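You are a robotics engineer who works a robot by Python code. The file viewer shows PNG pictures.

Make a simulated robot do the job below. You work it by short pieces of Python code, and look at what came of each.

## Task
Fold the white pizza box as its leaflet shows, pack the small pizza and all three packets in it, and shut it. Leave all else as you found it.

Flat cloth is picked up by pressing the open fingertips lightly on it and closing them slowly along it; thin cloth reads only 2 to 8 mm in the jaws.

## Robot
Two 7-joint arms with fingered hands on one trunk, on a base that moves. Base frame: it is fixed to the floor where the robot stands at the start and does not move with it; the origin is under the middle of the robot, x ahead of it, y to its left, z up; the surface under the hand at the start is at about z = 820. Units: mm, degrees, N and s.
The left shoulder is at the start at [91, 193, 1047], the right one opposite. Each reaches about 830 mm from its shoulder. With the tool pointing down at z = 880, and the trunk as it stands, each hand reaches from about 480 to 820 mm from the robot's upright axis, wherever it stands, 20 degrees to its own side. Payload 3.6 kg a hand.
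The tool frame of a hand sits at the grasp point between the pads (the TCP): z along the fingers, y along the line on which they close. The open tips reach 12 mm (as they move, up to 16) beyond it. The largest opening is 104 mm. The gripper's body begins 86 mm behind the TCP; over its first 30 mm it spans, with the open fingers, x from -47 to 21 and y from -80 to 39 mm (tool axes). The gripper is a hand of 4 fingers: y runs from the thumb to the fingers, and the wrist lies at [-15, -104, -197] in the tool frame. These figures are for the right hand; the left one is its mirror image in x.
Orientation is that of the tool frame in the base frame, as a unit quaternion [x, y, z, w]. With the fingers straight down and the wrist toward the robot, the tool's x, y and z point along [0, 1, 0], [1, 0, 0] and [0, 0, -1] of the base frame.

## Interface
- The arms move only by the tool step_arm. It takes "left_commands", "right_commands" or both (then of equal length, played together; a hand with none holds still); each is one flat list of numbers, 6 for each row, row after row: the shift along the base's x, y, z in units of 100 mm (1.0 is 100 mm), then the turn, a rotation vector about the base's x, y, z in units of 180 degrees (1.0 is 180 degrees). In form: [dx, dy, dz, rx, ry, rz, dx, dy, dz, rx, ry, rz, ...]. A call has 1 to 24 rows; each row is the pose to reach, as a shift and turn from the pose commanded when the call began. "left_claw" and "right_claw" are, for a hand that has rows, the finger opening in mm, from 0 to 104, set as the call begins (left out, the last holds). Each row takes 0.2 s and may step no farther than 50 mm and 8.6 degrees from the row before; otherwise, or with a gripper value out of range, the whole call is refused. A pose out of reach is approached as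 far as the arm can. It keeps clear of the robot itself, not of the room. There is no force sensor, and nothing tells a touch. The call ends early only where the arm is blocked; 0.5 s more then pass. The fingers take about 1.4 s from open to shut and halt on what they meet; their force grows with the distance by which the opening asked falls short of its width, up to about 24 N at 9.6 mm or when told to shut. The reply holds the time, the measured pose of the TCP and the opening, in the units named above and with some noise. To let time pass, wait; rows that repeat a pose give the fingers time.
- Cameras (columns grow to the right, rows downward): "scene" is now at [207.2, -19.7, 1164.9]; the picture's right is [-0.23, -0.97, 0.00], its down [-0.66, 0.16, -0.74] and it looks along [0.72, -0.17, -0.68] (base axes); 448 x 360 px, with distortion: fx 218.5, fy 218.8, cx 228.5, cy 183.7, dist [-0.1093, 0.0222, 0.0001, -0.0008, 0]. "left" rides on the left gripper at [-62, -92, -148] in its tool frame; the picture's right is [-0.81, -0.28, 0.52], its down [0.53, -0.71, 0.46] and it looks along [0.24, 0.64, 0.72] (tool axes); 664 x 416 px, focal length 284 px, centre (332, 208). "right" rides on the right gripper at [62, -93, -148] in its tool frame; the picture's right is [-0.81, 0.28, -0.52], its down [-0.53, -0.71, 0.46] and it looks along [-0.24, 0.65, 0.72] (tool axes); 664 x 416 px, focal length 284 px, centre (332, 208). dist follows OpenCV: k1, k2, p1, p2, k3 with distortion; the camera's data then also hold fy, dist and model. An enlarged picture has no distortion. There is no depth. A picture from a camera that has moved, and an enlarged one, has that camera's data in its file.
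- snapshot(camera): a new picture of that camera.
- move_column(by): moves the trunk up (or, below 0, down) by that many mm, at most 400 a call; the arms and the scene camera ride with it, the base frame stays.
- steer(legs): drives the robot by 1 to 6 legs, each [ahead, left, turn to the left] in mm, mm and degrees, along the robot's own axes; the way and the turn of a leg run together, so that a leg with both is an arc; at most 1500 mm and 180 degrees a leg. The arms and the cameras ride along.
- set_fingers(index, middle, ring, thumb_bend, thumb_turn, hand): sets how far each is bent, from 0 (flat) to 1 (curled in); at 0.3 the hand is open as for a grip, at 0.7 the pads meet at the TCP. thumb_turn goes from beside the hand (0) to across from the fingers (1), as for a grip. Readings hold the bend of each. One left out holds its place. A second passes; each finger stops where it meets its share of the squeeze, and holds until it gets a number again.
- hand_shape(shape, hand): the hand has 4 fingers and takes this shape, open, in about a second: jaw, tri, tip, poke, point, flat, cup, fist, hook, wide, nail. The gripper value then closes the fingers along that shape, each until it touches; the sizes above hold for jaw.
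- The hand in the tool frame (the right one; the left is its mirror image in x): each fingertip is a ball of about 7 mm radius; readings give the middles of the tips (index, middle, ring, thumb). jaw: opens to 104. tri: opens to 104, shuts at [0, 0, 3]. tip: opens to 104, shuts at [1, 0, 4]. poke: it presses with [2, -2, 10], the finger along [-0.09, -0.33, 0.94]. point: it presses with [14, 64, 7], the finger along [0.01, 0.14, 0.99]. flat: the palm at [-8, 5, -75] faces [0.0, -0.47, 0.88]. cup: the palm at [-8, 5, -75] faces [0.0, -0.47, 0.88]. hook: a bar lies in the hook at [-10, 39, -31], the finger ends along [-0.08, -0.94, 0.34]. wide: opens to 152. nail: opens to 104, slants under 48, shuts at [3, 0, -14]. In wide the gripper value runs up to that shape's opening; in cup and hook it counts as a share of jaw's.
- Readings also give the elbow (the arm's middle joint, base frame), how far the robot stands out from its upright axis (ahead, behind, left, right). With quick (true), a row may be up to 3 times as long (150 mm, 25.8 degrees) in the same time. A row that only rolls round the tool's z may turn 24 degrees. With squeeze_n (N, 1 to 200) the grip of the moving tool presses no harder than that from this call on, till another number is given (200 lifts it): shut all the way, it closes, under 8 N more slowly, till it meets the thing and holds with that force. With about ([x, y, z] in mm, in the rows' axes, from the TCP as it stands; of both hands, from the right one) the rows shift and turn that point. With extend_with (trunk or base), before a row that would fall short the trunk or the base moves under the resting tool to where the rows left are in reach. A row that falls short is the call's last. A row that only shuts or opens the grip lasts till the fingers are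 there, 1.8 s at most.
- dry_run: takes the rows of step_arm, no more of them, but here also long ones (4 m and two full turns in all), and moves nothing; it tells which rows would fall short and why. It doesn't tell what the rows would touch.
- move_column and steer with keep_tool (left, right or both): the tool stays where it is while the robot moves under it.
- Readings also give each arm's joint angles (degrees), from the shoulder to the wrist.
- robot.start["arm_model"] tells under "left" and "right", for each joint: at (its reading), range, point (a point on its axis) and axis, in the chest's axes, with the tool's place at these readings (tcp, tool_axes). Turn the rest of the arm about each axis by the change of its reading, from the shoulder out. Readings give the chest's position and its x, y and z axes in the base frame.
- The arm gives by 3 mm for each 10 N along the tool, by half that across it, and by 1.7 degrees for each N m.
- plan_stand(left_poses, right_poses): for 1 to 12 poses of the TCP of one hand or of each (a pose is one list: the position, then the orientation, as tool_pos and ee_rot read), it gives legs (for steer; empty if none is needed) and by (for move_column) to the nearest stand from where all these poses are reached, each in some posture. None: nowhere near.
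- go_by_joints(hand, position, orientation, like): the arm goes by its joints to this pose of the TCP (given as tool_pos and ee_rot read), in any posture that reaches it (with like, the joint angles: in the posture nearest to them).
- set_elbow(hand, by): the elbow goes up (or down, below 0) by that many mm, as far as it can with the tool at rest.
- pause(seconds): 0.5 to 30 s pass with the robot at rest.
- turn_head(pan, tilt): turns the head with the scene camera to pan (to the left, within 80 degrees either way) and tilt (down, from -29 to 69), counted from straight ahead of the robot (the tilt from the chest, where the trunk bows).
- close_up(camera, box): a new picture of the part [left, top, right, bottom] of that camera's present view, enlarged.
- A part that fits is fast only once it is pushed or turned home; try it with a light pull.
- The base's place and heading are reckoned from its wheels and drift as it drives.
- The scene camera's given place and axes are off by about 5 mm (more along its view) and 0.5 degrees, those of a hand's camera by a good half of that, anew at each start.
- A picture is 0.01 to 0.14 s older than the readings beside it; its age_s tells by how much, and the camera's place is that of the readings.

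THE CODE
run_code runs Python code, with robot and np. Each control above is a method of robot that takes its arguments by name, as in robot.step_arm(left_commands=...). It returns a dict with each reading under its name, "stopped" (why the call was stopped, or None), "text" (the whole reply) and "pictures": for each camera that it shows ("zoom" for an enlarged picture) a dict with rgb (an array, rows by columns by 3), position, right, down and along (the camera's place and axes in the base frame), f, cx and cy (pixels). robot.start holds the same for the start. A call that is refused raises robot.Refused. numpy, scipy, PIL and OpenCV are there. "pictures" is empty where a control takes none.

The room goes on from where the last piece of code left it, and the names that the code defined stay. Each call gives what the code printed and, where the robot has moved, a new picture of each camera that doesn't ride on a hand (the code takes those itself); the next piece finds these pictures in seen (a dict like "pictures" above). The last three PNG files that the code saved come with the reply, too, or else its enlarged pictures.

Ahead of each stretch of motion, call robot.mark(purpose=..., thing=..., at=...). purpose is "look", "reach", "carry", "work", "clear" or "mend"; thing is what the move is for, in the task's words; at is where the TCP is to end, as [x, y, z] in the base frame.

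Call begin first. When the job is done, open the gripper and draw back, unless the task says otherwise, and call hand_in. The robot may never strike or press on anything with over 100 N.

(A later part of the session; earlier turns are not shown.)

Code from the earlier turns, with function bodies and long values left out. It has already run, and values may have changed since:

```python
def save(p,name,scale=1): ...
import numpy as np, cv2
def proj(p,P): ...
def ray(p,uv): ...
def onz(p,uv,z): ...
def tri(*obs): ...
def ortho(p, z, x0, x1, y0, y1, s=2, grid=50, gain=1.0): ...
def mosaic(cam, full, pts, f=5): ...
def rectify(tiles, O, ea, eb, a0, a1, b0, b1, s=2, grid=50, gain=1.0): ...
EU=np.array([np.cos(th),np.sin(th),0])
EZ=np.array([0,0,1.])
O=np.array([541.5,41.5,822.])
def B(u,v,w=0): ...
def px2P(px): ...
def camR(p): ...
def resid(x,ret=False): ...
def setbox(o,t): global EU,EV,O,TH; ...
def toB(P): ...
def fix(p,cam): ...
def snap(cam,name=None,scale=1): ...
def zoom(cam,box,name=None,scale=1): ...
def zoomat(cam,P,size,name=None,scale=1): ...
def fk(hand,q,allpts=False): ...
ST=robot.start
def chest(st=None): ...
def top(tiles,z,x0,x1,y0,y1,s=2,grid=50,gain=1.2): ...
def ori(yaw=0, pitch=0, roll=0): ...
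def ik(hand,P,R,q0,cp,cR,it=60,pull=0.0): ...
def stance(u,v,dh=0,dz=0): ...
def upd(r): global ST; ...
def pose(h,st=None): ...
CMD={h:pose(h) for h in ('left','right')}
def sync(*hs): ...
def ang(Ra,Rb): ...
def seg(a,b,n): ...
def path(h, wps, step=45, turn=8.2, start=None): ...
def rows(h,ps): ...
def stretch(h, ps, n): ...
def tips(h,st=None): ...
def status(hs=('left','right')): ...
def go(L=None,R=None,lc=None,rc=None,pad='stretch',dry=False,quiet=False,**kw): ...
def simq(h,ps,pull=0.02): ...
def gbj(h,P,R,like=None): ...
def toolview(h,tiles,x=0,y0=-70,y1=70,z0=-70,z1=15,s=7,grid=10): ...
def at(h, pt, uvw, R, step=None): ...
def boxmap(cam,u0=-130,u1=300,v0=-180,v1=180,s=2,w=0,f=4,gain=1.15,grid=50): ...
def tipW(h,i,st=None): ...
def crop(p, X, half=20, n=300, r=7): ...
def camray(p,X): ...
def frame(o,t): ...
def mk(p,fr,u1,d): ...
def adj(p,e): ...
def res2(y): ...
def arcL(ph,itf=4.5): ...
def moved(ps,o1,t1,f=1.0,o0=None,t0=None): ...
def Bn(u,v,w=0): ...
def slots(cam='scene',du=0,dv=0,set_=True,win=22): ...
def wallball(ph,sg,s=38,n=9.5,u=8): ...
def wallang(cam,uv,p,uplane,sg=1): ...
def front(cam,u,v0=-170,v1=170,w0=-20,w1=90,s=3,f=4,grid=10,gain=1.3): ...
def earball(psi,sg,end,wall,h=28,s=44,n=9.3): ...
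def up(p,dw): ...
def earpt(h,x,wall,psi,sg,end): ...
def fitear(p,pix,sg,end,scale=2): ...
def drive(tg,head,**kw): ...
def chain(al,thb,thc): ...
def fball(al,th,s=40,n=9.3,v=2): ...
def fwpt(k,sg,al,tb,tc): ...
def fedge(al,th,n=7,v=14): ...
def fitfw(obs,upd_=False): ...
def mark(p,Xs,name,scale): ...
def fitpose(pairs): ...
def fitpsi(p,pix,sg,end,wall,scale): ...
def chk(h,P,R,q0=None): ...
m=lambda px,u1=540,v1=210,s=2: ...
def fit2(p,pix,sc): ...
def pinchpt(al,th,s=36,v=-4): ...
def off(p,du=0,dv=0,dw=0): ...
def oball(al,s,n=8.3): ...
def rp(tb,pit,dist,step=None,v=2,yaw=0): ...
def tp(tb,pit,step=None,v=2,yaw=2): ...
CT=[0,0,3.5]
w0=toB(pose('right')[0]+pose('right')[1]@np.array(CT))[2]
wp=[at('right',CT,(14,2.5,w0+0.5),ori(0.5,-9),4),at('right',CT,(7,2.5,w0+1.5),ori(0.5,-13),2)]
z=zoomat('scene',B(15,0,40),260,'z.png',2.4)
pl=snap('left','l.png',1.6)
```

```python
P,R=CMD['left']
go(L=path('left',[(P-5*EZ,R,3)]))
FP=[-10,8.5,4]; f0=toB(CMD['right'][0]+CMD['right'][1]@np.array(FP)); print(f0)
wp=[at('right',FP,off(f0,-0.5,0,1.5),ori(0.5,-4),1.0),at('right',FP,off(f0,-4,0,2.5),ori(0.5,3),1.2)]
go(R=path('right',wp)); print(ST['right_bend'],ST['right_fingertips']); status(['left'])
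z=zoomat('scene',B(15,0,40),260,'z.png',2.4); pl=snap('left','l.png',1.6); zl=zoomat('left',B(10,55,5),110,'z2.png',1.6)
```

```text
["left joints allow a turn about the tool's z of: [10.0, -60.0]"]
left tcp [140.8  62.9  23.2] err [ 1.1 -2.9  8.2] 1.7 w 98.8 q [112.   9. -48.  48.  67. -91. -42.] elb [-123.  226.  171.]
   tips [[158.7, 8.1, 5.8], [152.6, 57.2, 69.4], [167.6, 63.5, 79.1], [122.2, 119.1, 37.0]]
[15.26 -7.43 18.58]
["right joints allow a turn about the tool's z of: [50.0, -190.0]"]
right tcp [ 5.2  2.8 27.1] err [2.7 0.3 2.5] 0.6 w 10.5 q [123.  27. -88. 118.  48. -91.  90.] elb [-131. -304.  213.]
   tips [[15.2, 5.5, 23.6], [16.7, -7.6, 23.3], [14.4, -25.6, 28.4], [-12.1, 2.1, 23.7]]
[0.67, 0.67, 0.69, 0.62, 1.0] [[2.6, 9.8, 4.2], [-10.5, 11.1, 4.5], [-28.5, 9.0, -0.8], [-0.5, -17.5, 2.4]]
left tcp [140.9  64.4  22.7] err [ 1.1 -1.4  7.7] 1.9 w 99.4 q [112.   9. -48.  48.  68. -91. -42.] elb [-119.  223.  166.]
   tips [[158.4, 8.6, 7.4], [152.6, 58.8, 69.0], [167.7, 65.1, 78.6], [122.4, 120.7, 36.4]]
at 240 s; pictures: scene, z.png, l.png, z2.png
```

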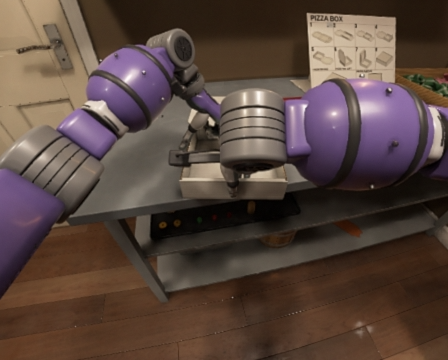

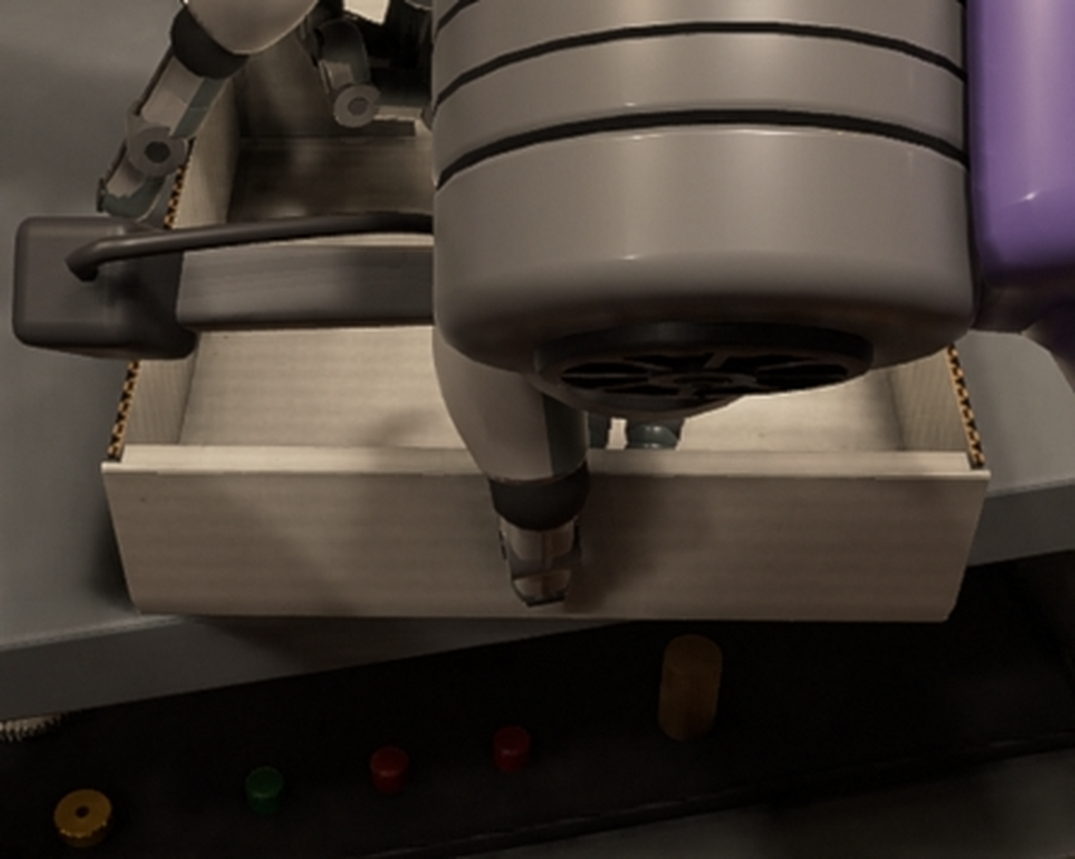

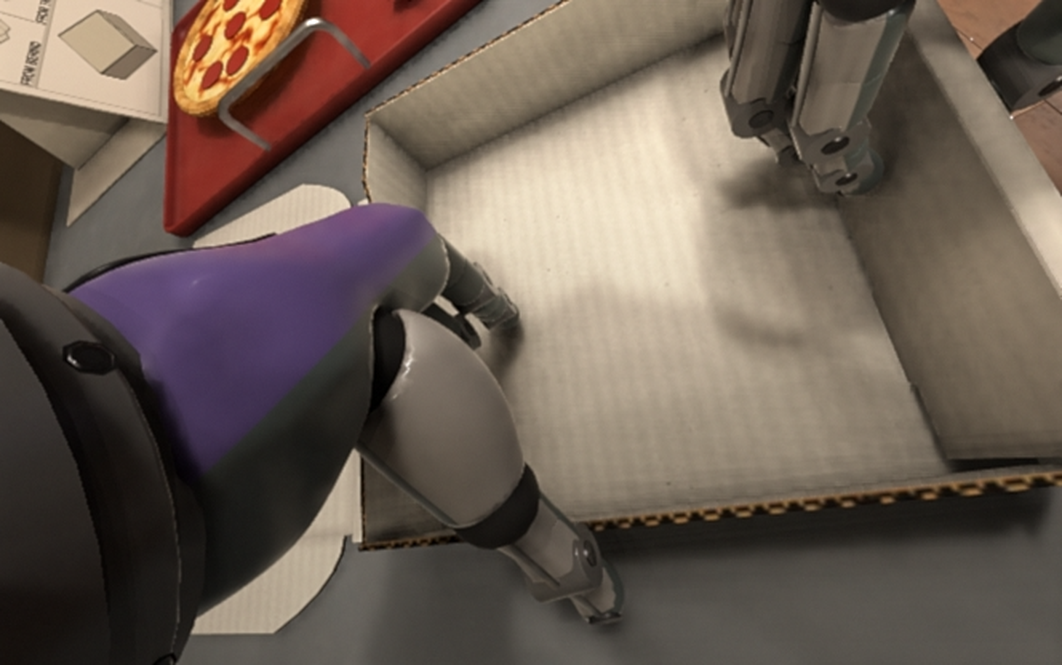

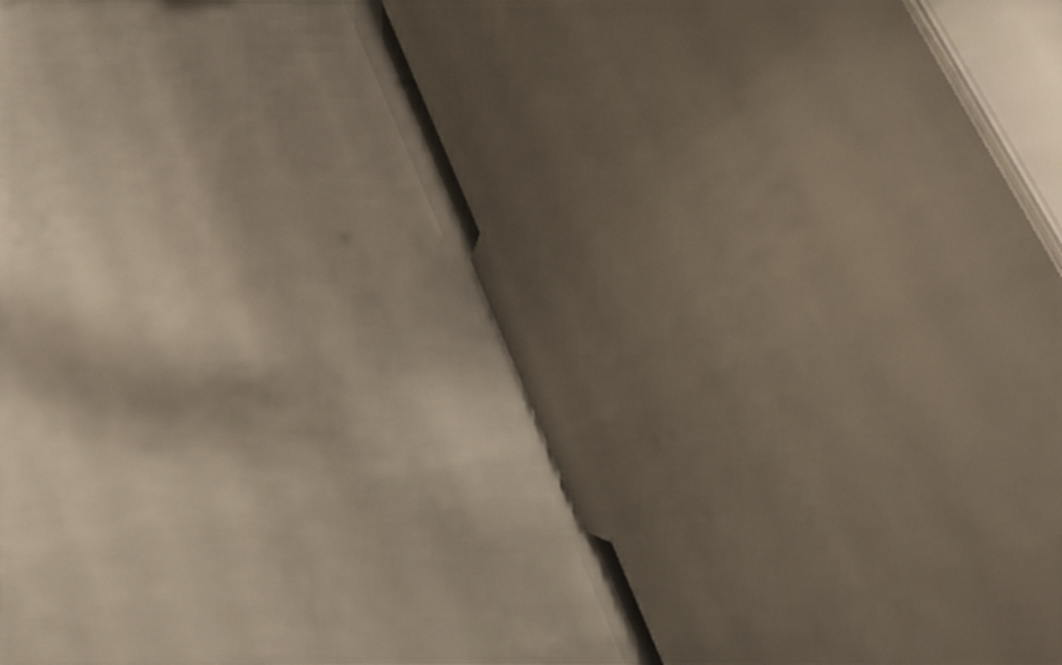

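```python
print('scene',[toB(onz(z,np.array(uv)/2.4,O[2]+w)).round(1).tolist() for uv,w in (((135,612),-2.5),((948,621),-2.5),((102,470),50.5),((990,477),50.5),((127,447),51),((968,453),51))])
print('left',[toB(onz(pl,np.array(uv)/1.6,O[2]+w)).round(1).tolist() for uv,w in (((955,459),3),((368,112),50),((361,549),50),((428,170),0))])
print('left zoom',[toB(onz(zl,np.array(uv)/1.6,O[2]+w)).round(1).tolist() for uv,w in (((473,255),0),((590,535),0),((345,238),0),((905,0),51),((1060,270),51))])
zz=zoomat('right',B(-3,100,30),80,'z3.png',1.6); zr=zoomat('right',B(-3,-100,40),80,'z2.png',1.6); zs=zoomat('scene',B(-3,-100,40),60,'z.png',2)
```

```text
scene [[-5.6, 103.6, -2.5], [-8.5, -103.7, -2.5], [-8.4, 103.3, 50.5], [-10.5, -103.7, 50.5], [-1.0, 98.5, 51.0], [-2.9, -99.9, 51.0]]
left [[16.5, 97.8, 3.0], [200.4, -103.2, 50.0], [204.2, 101.3, 50.0], [201.3, -102.3, 0.0]]
left zoom [[18.1, 41.1, 0.0], [18.5, 73.6, 0.0], [28.9, 35.4, 0.0], [0.5, 44.7, 51.0], [0.8, 67.3, 51.0]]
at 240 s; pictures: z3.png, z2.png, z.png
```

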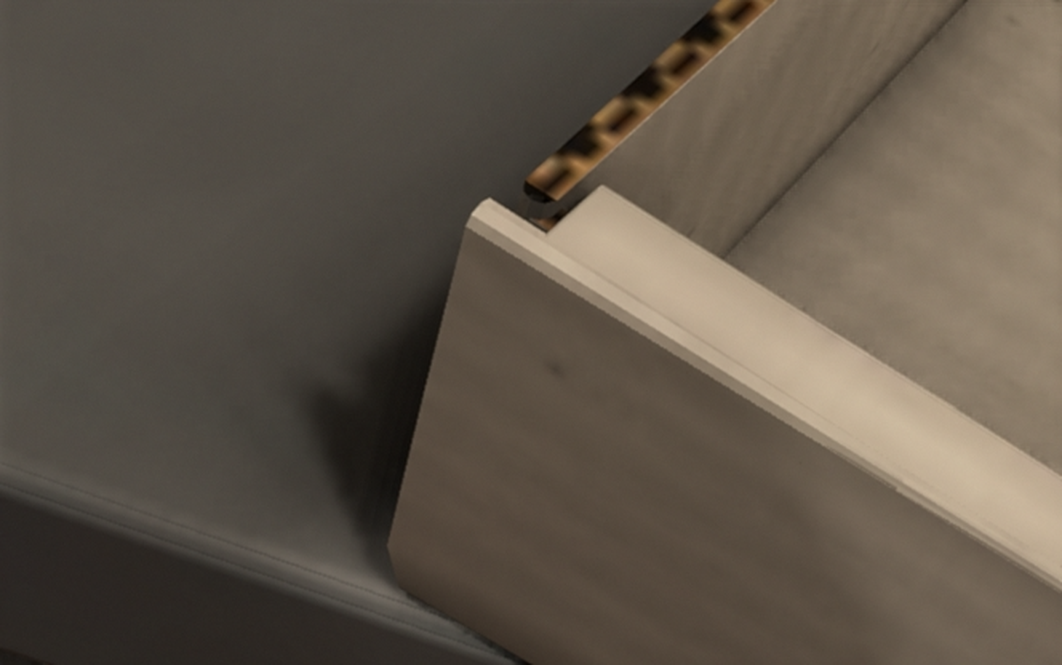

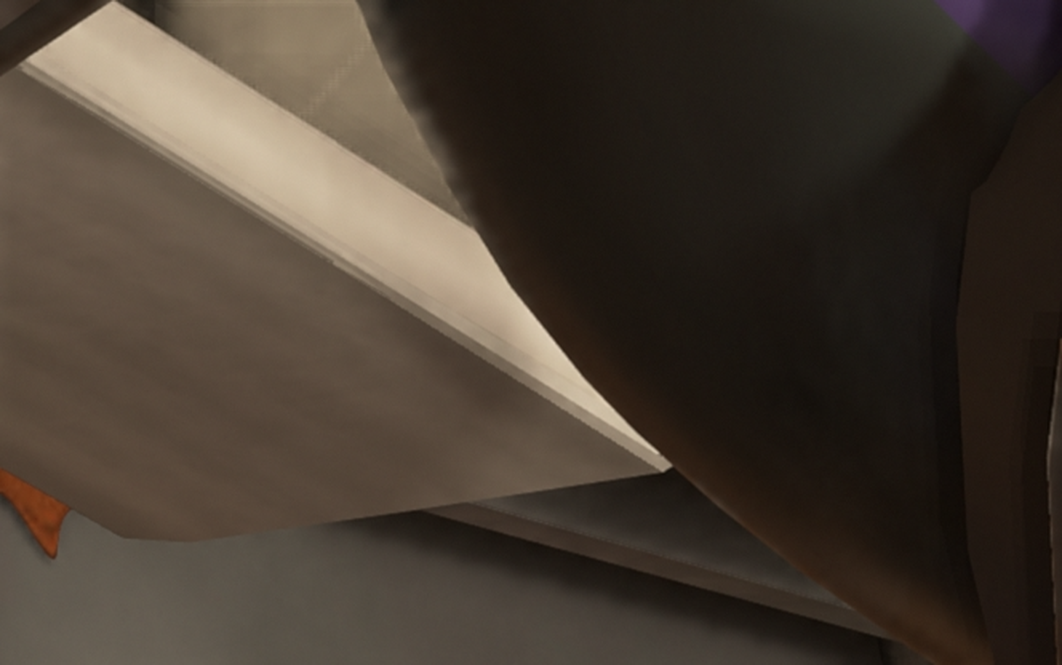

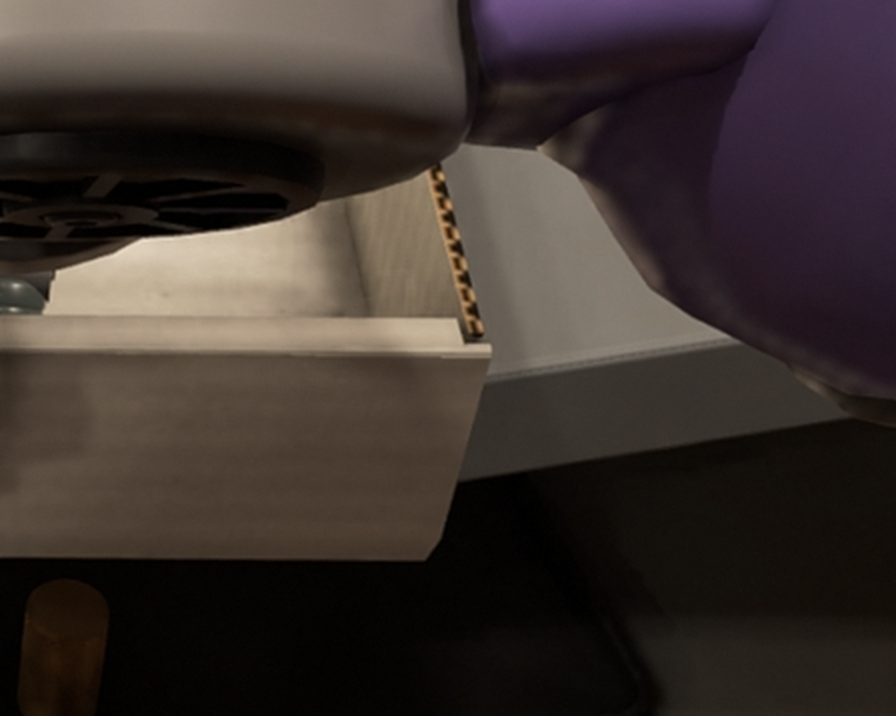

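```python
setbox(B(-6.4,0),TH-0.85); status()
wp=[at('right',CT,(10.5,2.5,20),ori(0,1),3),at('right',CT,(10.5,2.5,7.5),ori(0,-4),4)]
robot.mark(purpose='work',thing='inner front wall of the pizza box',at=wp[-1][0].tolist())
go(R=path('right',wp),rc=28); print(ST['right_bend'],ST['right_fingertips']); status(['left'])
pl=snap('left','l.png',1.6); zl=zoomat('left',B(15,45,5),110,'z2.png',1.6)
```

```text
left tcp [146.3  66.6  22.7] err [ 1.2 -1.4  7.7] 1.9 w 99.4 q [112.   9. -48.  48.  68. -91. -42.] elb [-116.  221.  166.]
   tips [[164.7, 11.1, 7.4], [158.2, 61.2, 69.0], [173.1, 67.7, 78.6], [126.9, 122.6, 36.4]]
right tcp [11.6  2.9 27.1] err [2.7 0.3 2.5] 0.6 w 10.5 q [123.  27. -88. 118.  48. -91.  90.] elb [-120. -306.  213.]
   tips [[21.5, 5.8, 23.6], [23.2, -7.3, 23.3], [21.2, -25.3, 28.4], [-5.7, 2.0, 23.7]]
["right joints allow a turn about the tool's z of: [40.0, -180.0]"]
right tcp [10.9  1.3 13.8] err [ 0.2 -1.2  2.9] 0.5 w 33.6 q [122.  26. -87. 113.  54. -91.  87.] elb [-121. -299.  204.]
   tips [[33.8, 6.8, 9.0], [35.5, -9.7, 9.3], [36.0, -25.5, 12.1], [-11.7, 1.8, 12.7]]
[0.57, 0.57, 0.57, 0.58, 1.0] [[5.6, 23.1, 3.4], [-10.9, 24.8, 3.0], [-26.7, 25.2, 0.2], [0.5, -22.5, 2.5]]
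left tcp [146.3  66.1  22.8] err [ 1.1 -1.9  7.8] 1.8 w 96.0 q [112.   9. -48.  48.  67. -91. -42.] elb [-116.  223.  168.]
   tips [[164.7, 10.6, 7.4], [157.9, 60.5, 69.1], [172.8, 66.9, 78.8], [128.2, 118.2, 35.3]]
at 242 s; pictures: scene, l.png, z2.png
```

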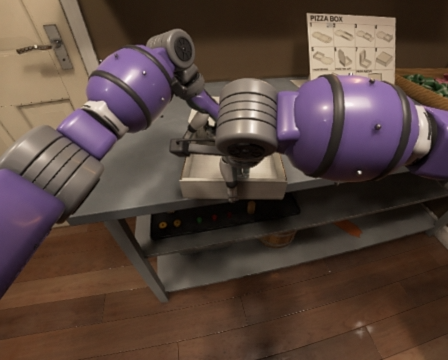

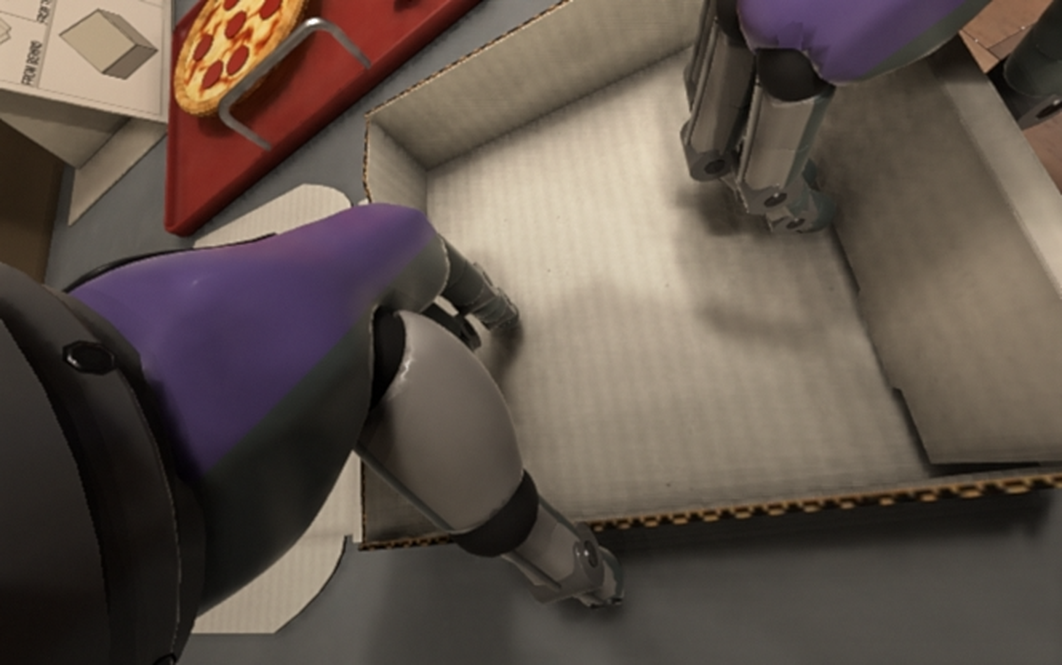

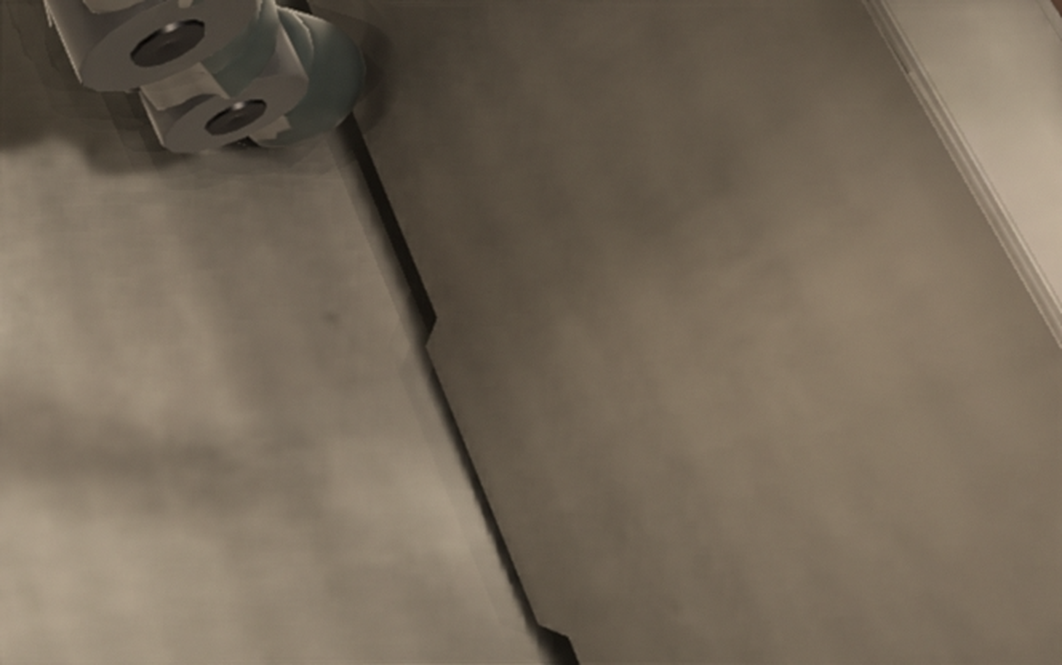

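```python
wp=[at('right',CT,(8.5,2.5,9),ori(0,-4),0.7),at('right',CT,(3,2.5,10),ori(0,-2),1.0)]
go(R=path('right',wp),rc=0); print(ST['right_bend'],ST['right_fingertips']); status(['left'])
z=zoomat('scene',B(15,0,40),260,'z.png',2.4); pl=snap('left','l.png',1.6); zl=zoomat('left',B(15,45,5),110,'z2.png',1.6)
```

```text
["right joints allow a turn about the tool's z of: [40.0, -190.0]"]
right tcp [ 2.9  2.8 13.6] err [-0.2  0.3  0.1] 0.2 w 20.4 q [122.  27. -88. 116.  52. -92.  89.] elb [-121. -301.  205.]
   tips [[21.8, 10.3, 9.8], [22.1, -7.2, 9.9], [20.8, -24.2, 13.0], [-8.2, 4.6, 13.3]]
[0.62, 0.62, 0.62, 0.65, 1.0] [[7.5, 19.0, 3.2], [-10.0, 19.3, 3.2], [-27.0, 17.9, 0.2], [1.8, -11.1, 0.7]]
left tcp [146.7  66.2  22.6] err [ 1.5 -1.8  7.6] 1.8 w 96.3 q [112.   9. -48.  48.  68. -91. -42.] elb [-116.  222.  168.]
   tips [[165.2, 11.0, 6.9], [158.5, 60.8, 68.9], [173.4, 67.3, 78.5], [128.6, 119.9, 35.8]]
at 249 s; pictures: scene, z.png, l.png, z2.png
```

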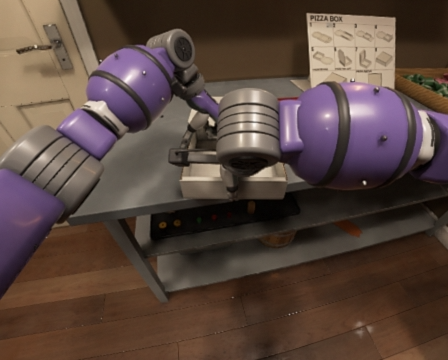

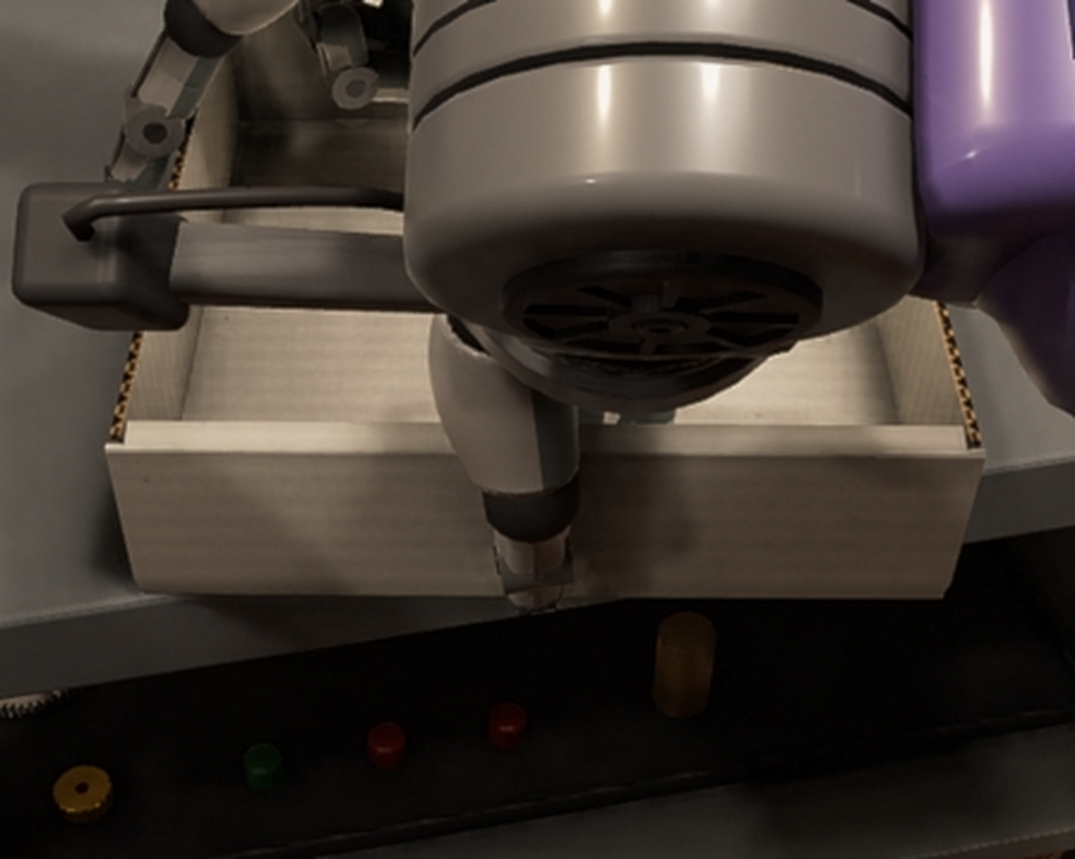

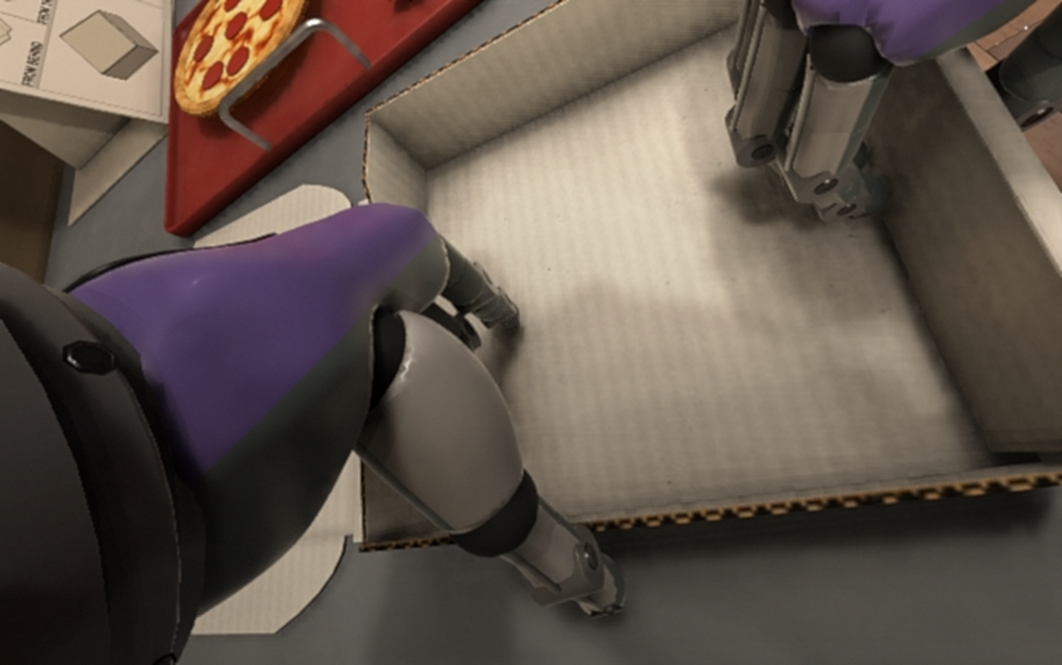

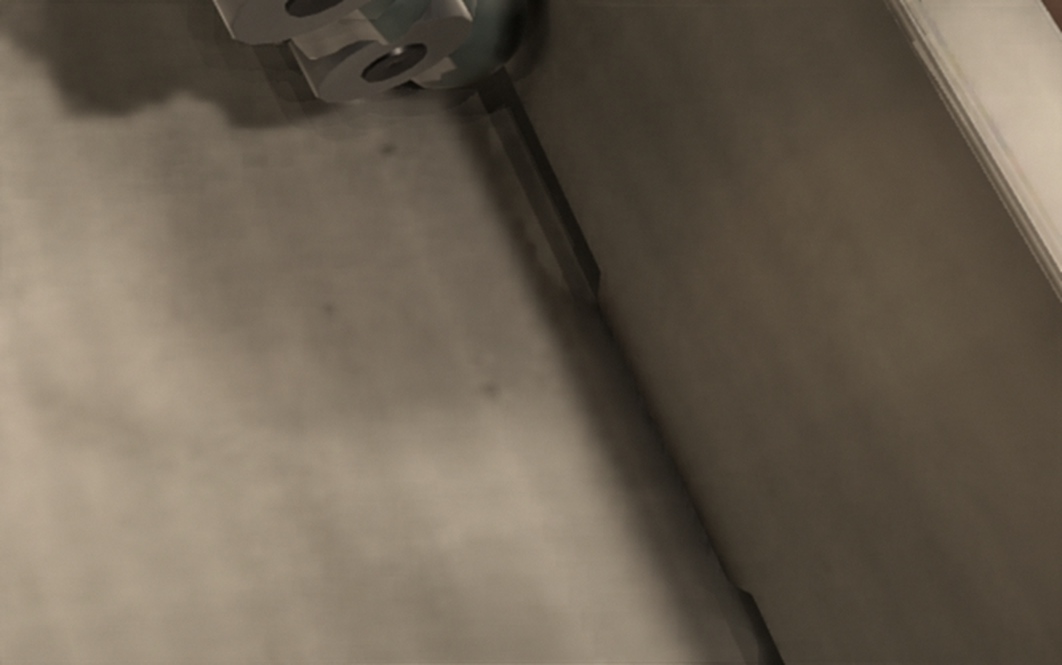

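```python
wp=[at('right',CT,(-4,2.5,10.5),ori(0,-1),1.2)]
go(R=path('right',wp)); print(ST['right_bend'],ST['right_fingertips']); status(['left'])
z=zoomat('scene',B(15,0,40),260,'z.png',2.4); pl=snap('left','l.png',1.6); zl=zoomat('left',B(15,45,5),110,'z2.png',1.6)
```

```text
["right joints allow a turn about the tool's z of: [50.0, -190.0]"]
right tcp [-2.6  4.  13.2] err [ 1.3  1.5 -0.8] 0.3 w 8.3 q [121.  27. -88. 118.  51. -93.  90.] elb [-122. -301.  204.]
   tips [[9.1, 12.2, 8.6], [9.1, -7.7, 10.1], [9.7, -23.1, 14.1], [-9.0, 4.8, 11.5]]
[0.67, 0.66, 0.67, 0.69, 1.0] [[8.2, 11.8, 4.5], [-11.7, 11.8, 2.9], [-27.1, 12.3, -1.2], [0.8, -6.3, 1.9]]
left tcp [146.2  65.3  22.6] err [ 1.1 -2.6  7.6] 1.9 w 97.7 q [112.   9. -48.  48.  68. -91. -42.] elb [-116.  222.  168.]
   tips [[163.7, 9.5, 6.0], [158.0, 60.1, 68.9], [172.9, 66.6, 78.5], [127.7, 119.5, 35.1]]
at 254 s; pictures: scene, z.png, l.png, z2.png
```

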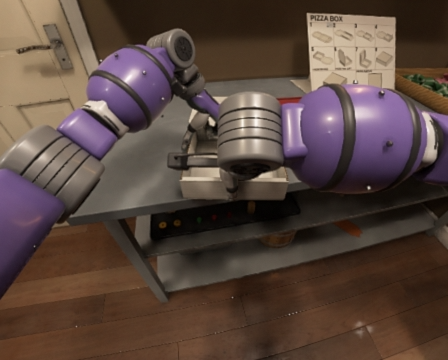

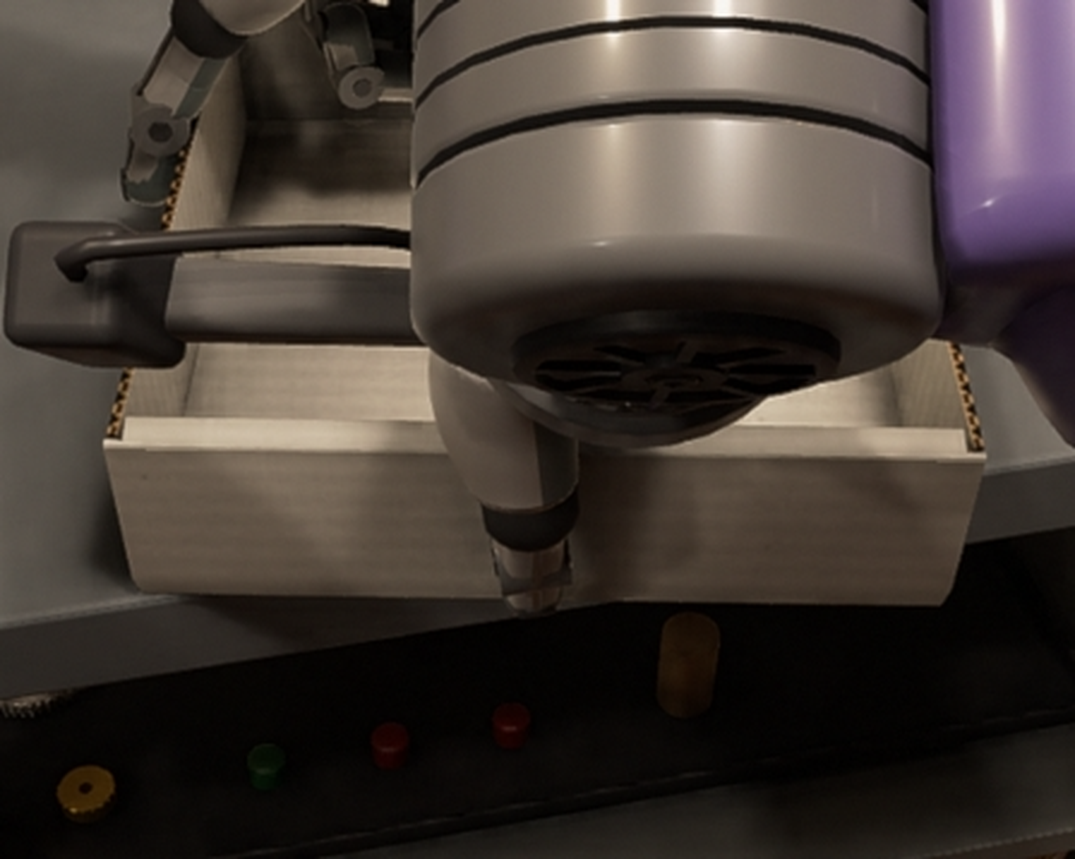

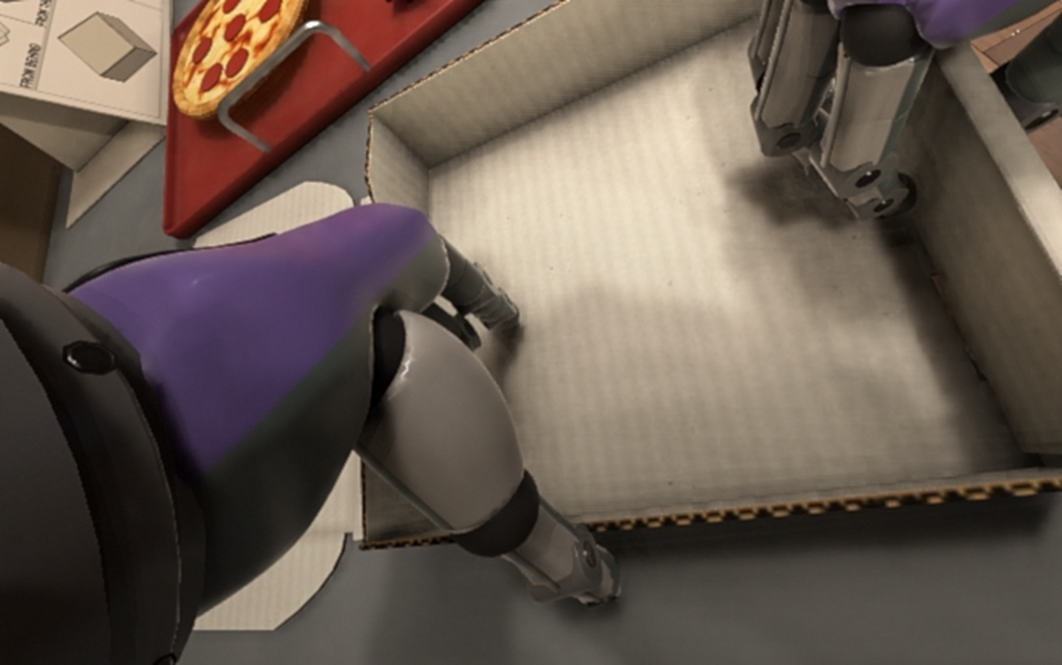

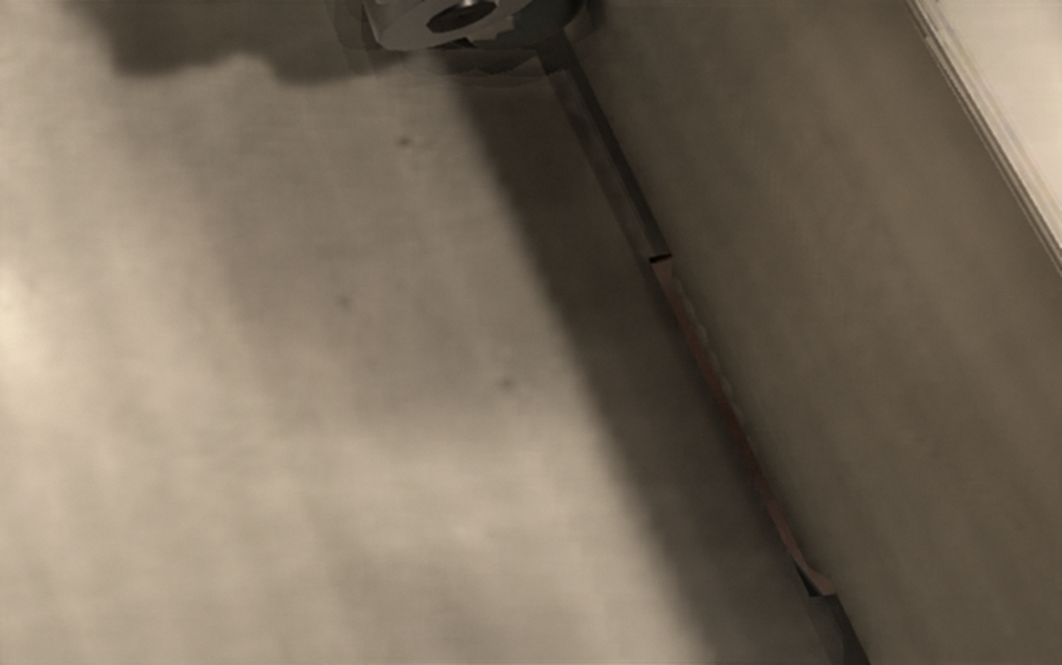

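```python
def bright(p,name,scale,g=2.2):
    q=dict(p); q['rgb']=np.clip(p['rgb'].astype(float)*g,0,255).astype(np.uint8); save(q,name,scale)
zl=zoomat('left',B(5,56,0),60); bright(zl,'z2.png',1.6)
zl2=zoomat('left',B(5,-56,0),90); bright(zl2,'z3.png',1.6)
zz=zoomat('right',B(2,100,48),50,'z.png',1.6)
```

```text
at 258 s; pictures: z2.png, z3.png, z.png
```

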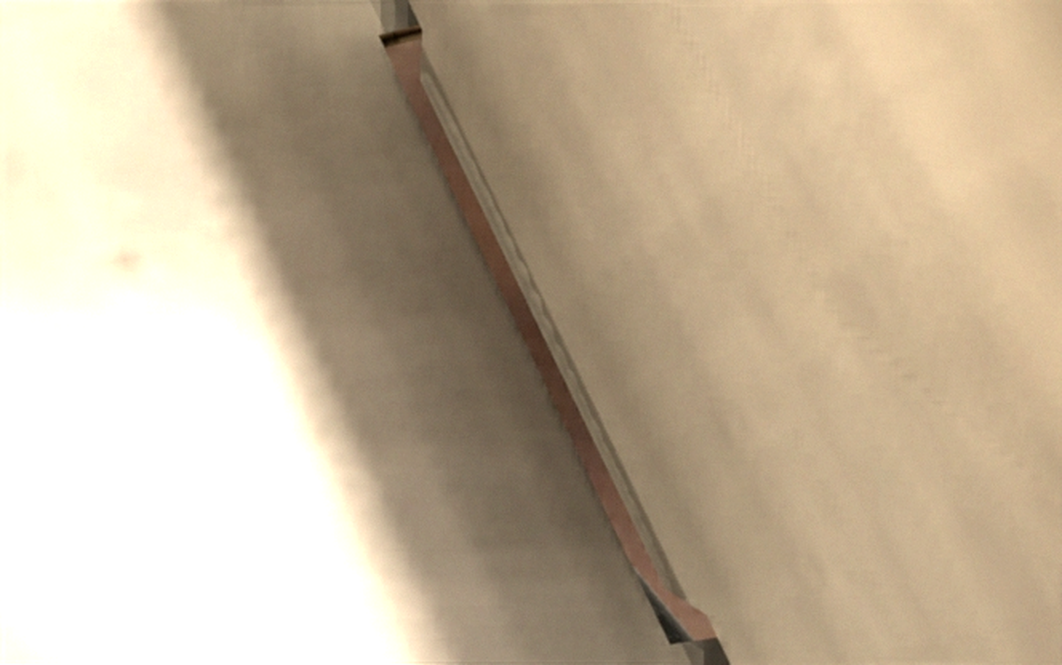

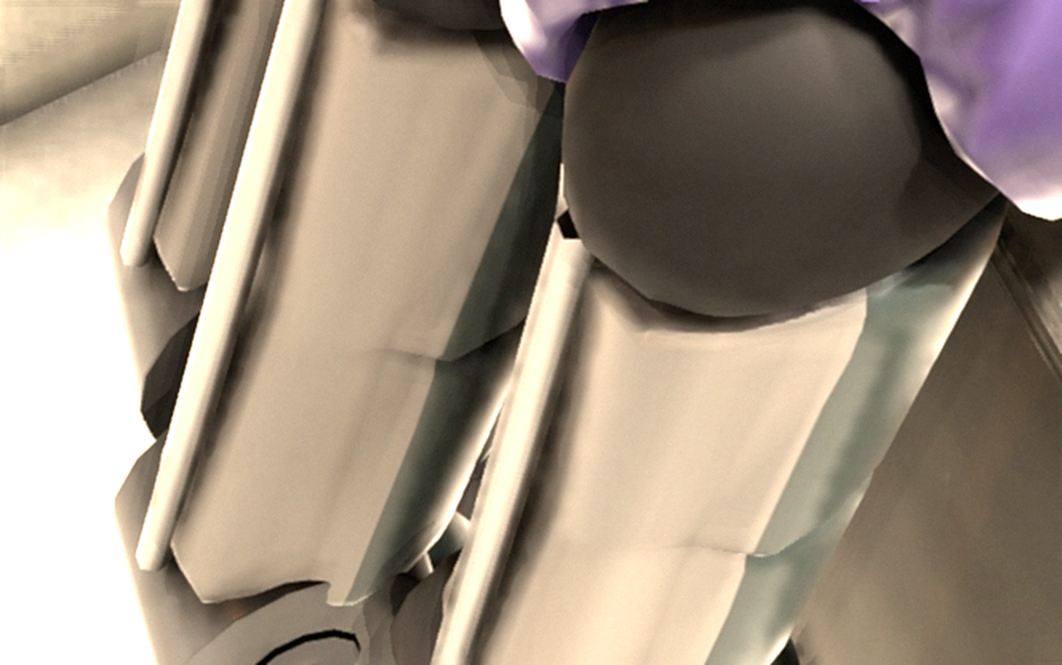

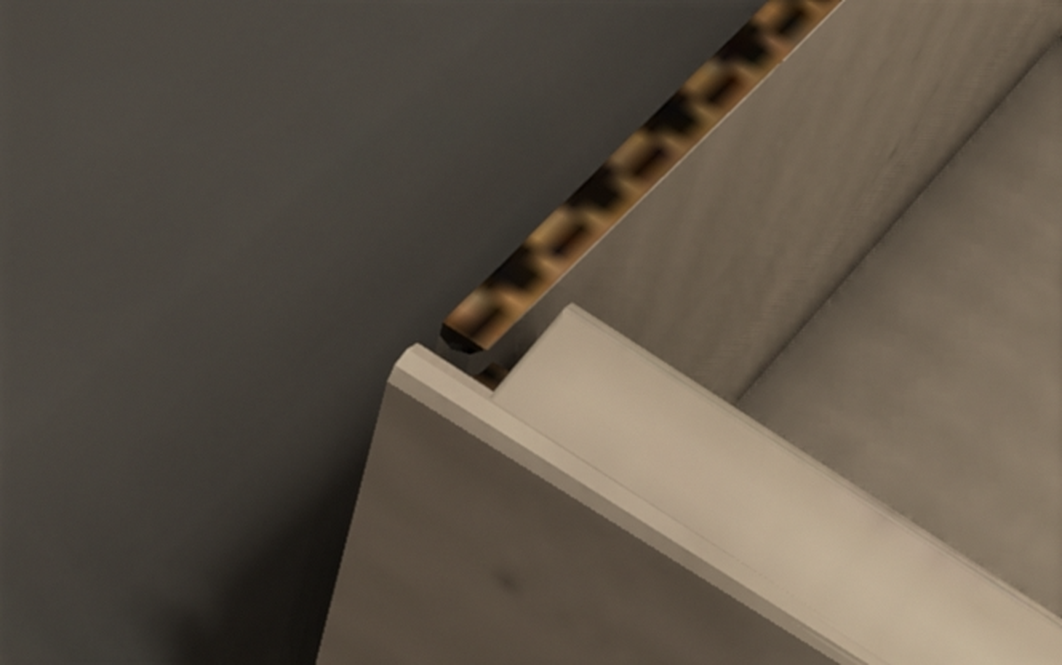

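```python
FP=[-3,11.8,3.7]; f0=toB(CMD['right'][0]+CMD['right'][1]@np.array(FP)); print(f0)
wp=[at('right',FP,off(f0,2.2,0.5,-4.5),ori(0,7),1.5)]
go(R=path('right',wp)); print(ST['right_bend'],ST['right_fingertips']); status(['left'])
zl=zoomat('left',B(5,50,0),80); bright(zl,'z2.png',1.6)
zz=zoomat('right',B(2,100,48),50,'z.png',1.6); z=zoomat('scene',B(15,0,40),260,'z3.png',2.4)
```

```text
[ 7.79 -0.5  10.09]
["right joints allow a turn about the tool's z of: [60.0, -190.0]"]
right tcp [-2.4  3.8 12. ] err [-0.2  0.8  4.2] 0.2 w 9.1 q [121.  27. -91. 122.  41. -94.  96.] elb [-123. -300.  203.]
   tips [[9.4, 7.3, 10.4], [9.2, -6.8, 10.4], [9.9, -23.3, 13.4], [-9.8, 2.5, 9.6]]
[0.69, 0.68, 0.67, 0.69, 1.0] [[3.5, 11.5, 3.1], [-10.6, 11.3, 3.0], [-27.1, 12.4, 0.0], [-1.3, -7.7, 1.5]]
left tcp [144.5  65.8  21.3] err [-0.7 -2.1  6.3] 1.9 w 94.3 q [112.   9. -48.  48.  68. -91. -42.] elb [-117.  225.  168.]
   tips [[162.4, 10.3, 5.0], [156.2, 60.4, 67.6], [171.1, 66.8, 77.2], [125.6, 116.6, 33.2]]
at 264 s; pictures: scene, z2.png, z.png, z3.png
```

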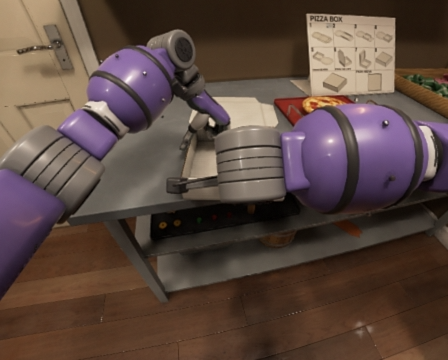

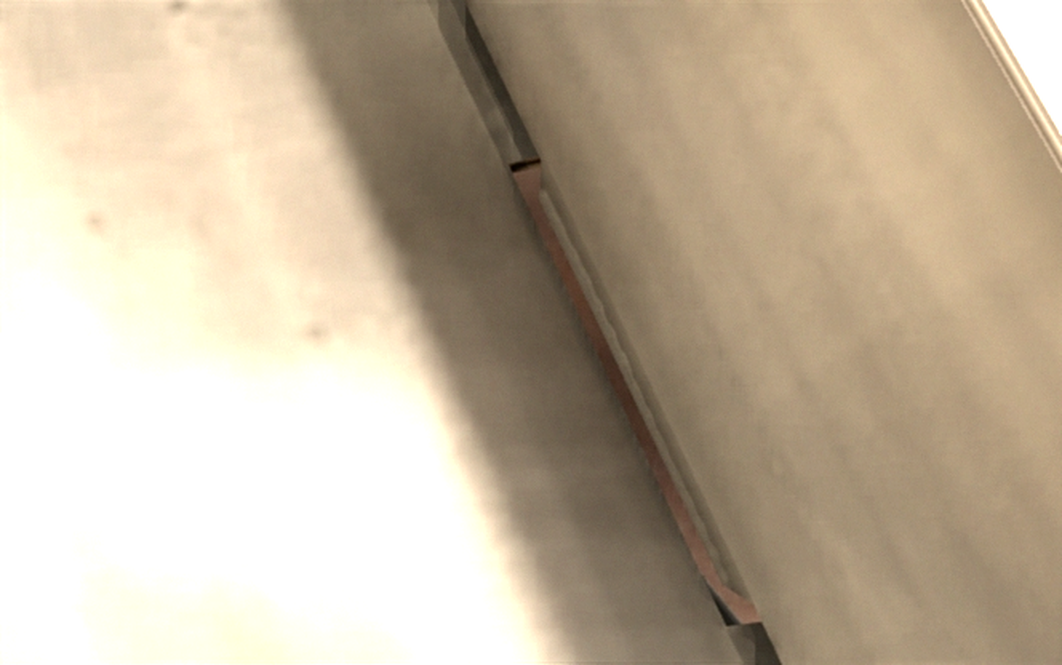

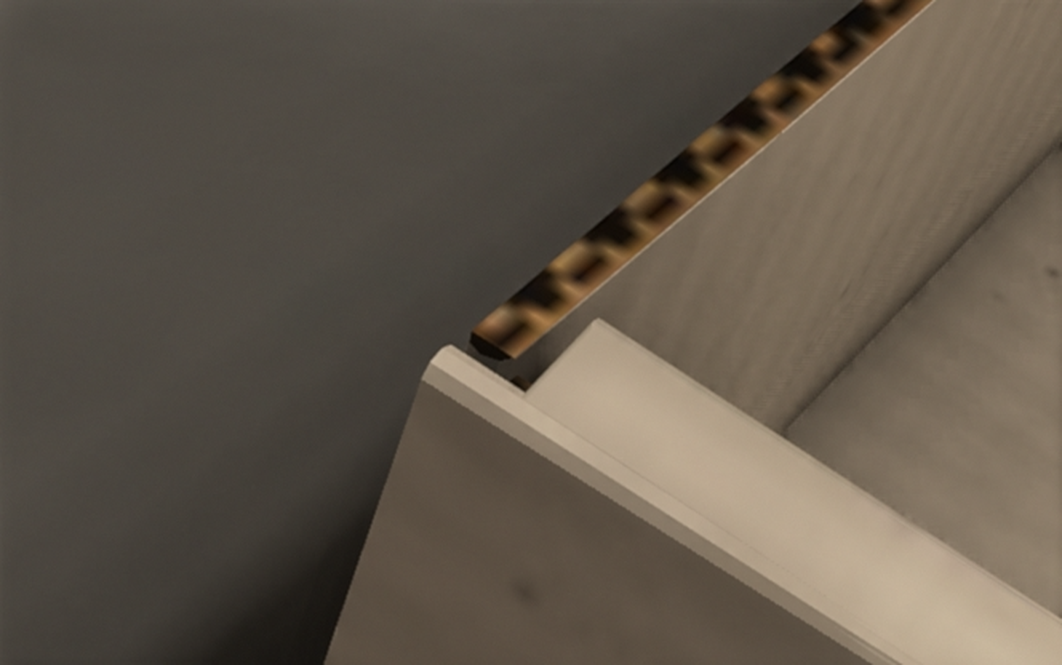

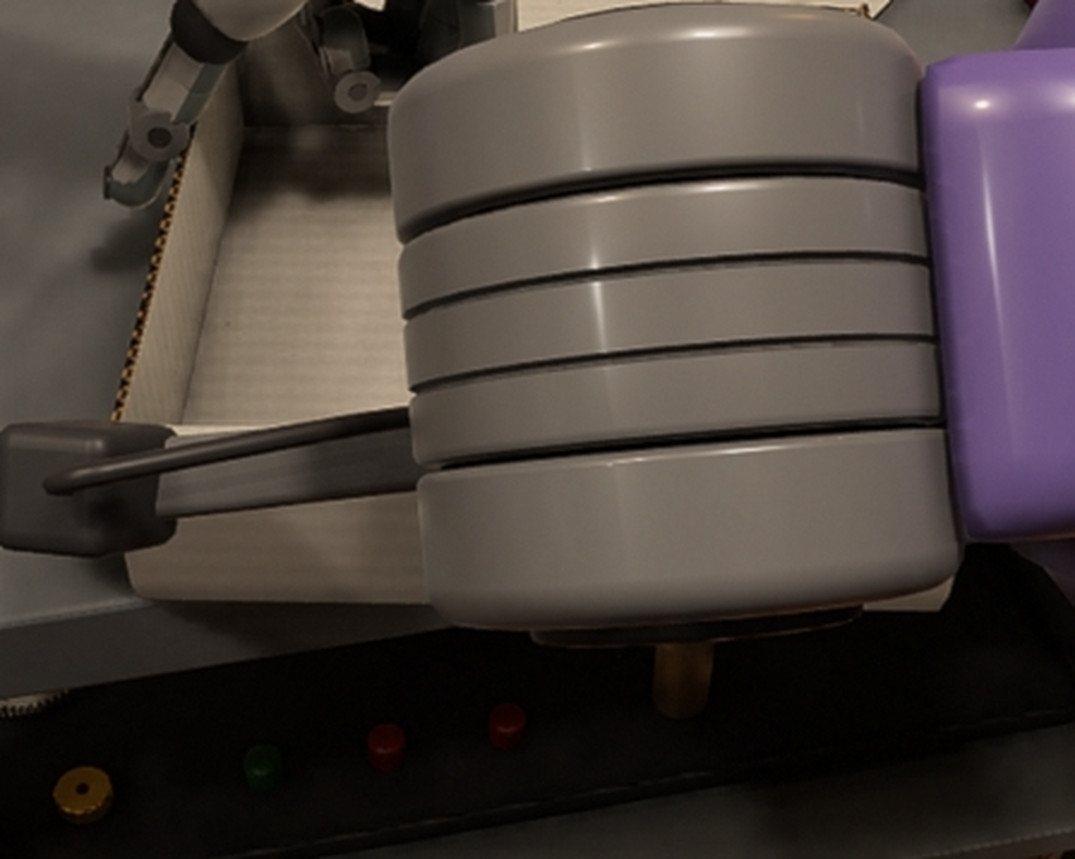

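```python
def tilt(p,a,b,sc):
    n=np.cross(ray(p,np.array(a)/sc)[1],ray(p,np.array(b)/sc)[1]); return np.degrees(np.arctan(-(n@EU)/(n@EZ)))
print(tilt(zz,(525,392),(598,320),1.6),tilt(zz,(513,358),(935,0),1.6))
zz=zoomat('right',B(2,100,48),30,'z.png',1.6)
zl=zoomat('left',B(4,90,48),40,'z2.png',1.6)
```

```text
5.886349590264585 -1.812550072439952
at 265 s; pictures: z.png, z2.png
```

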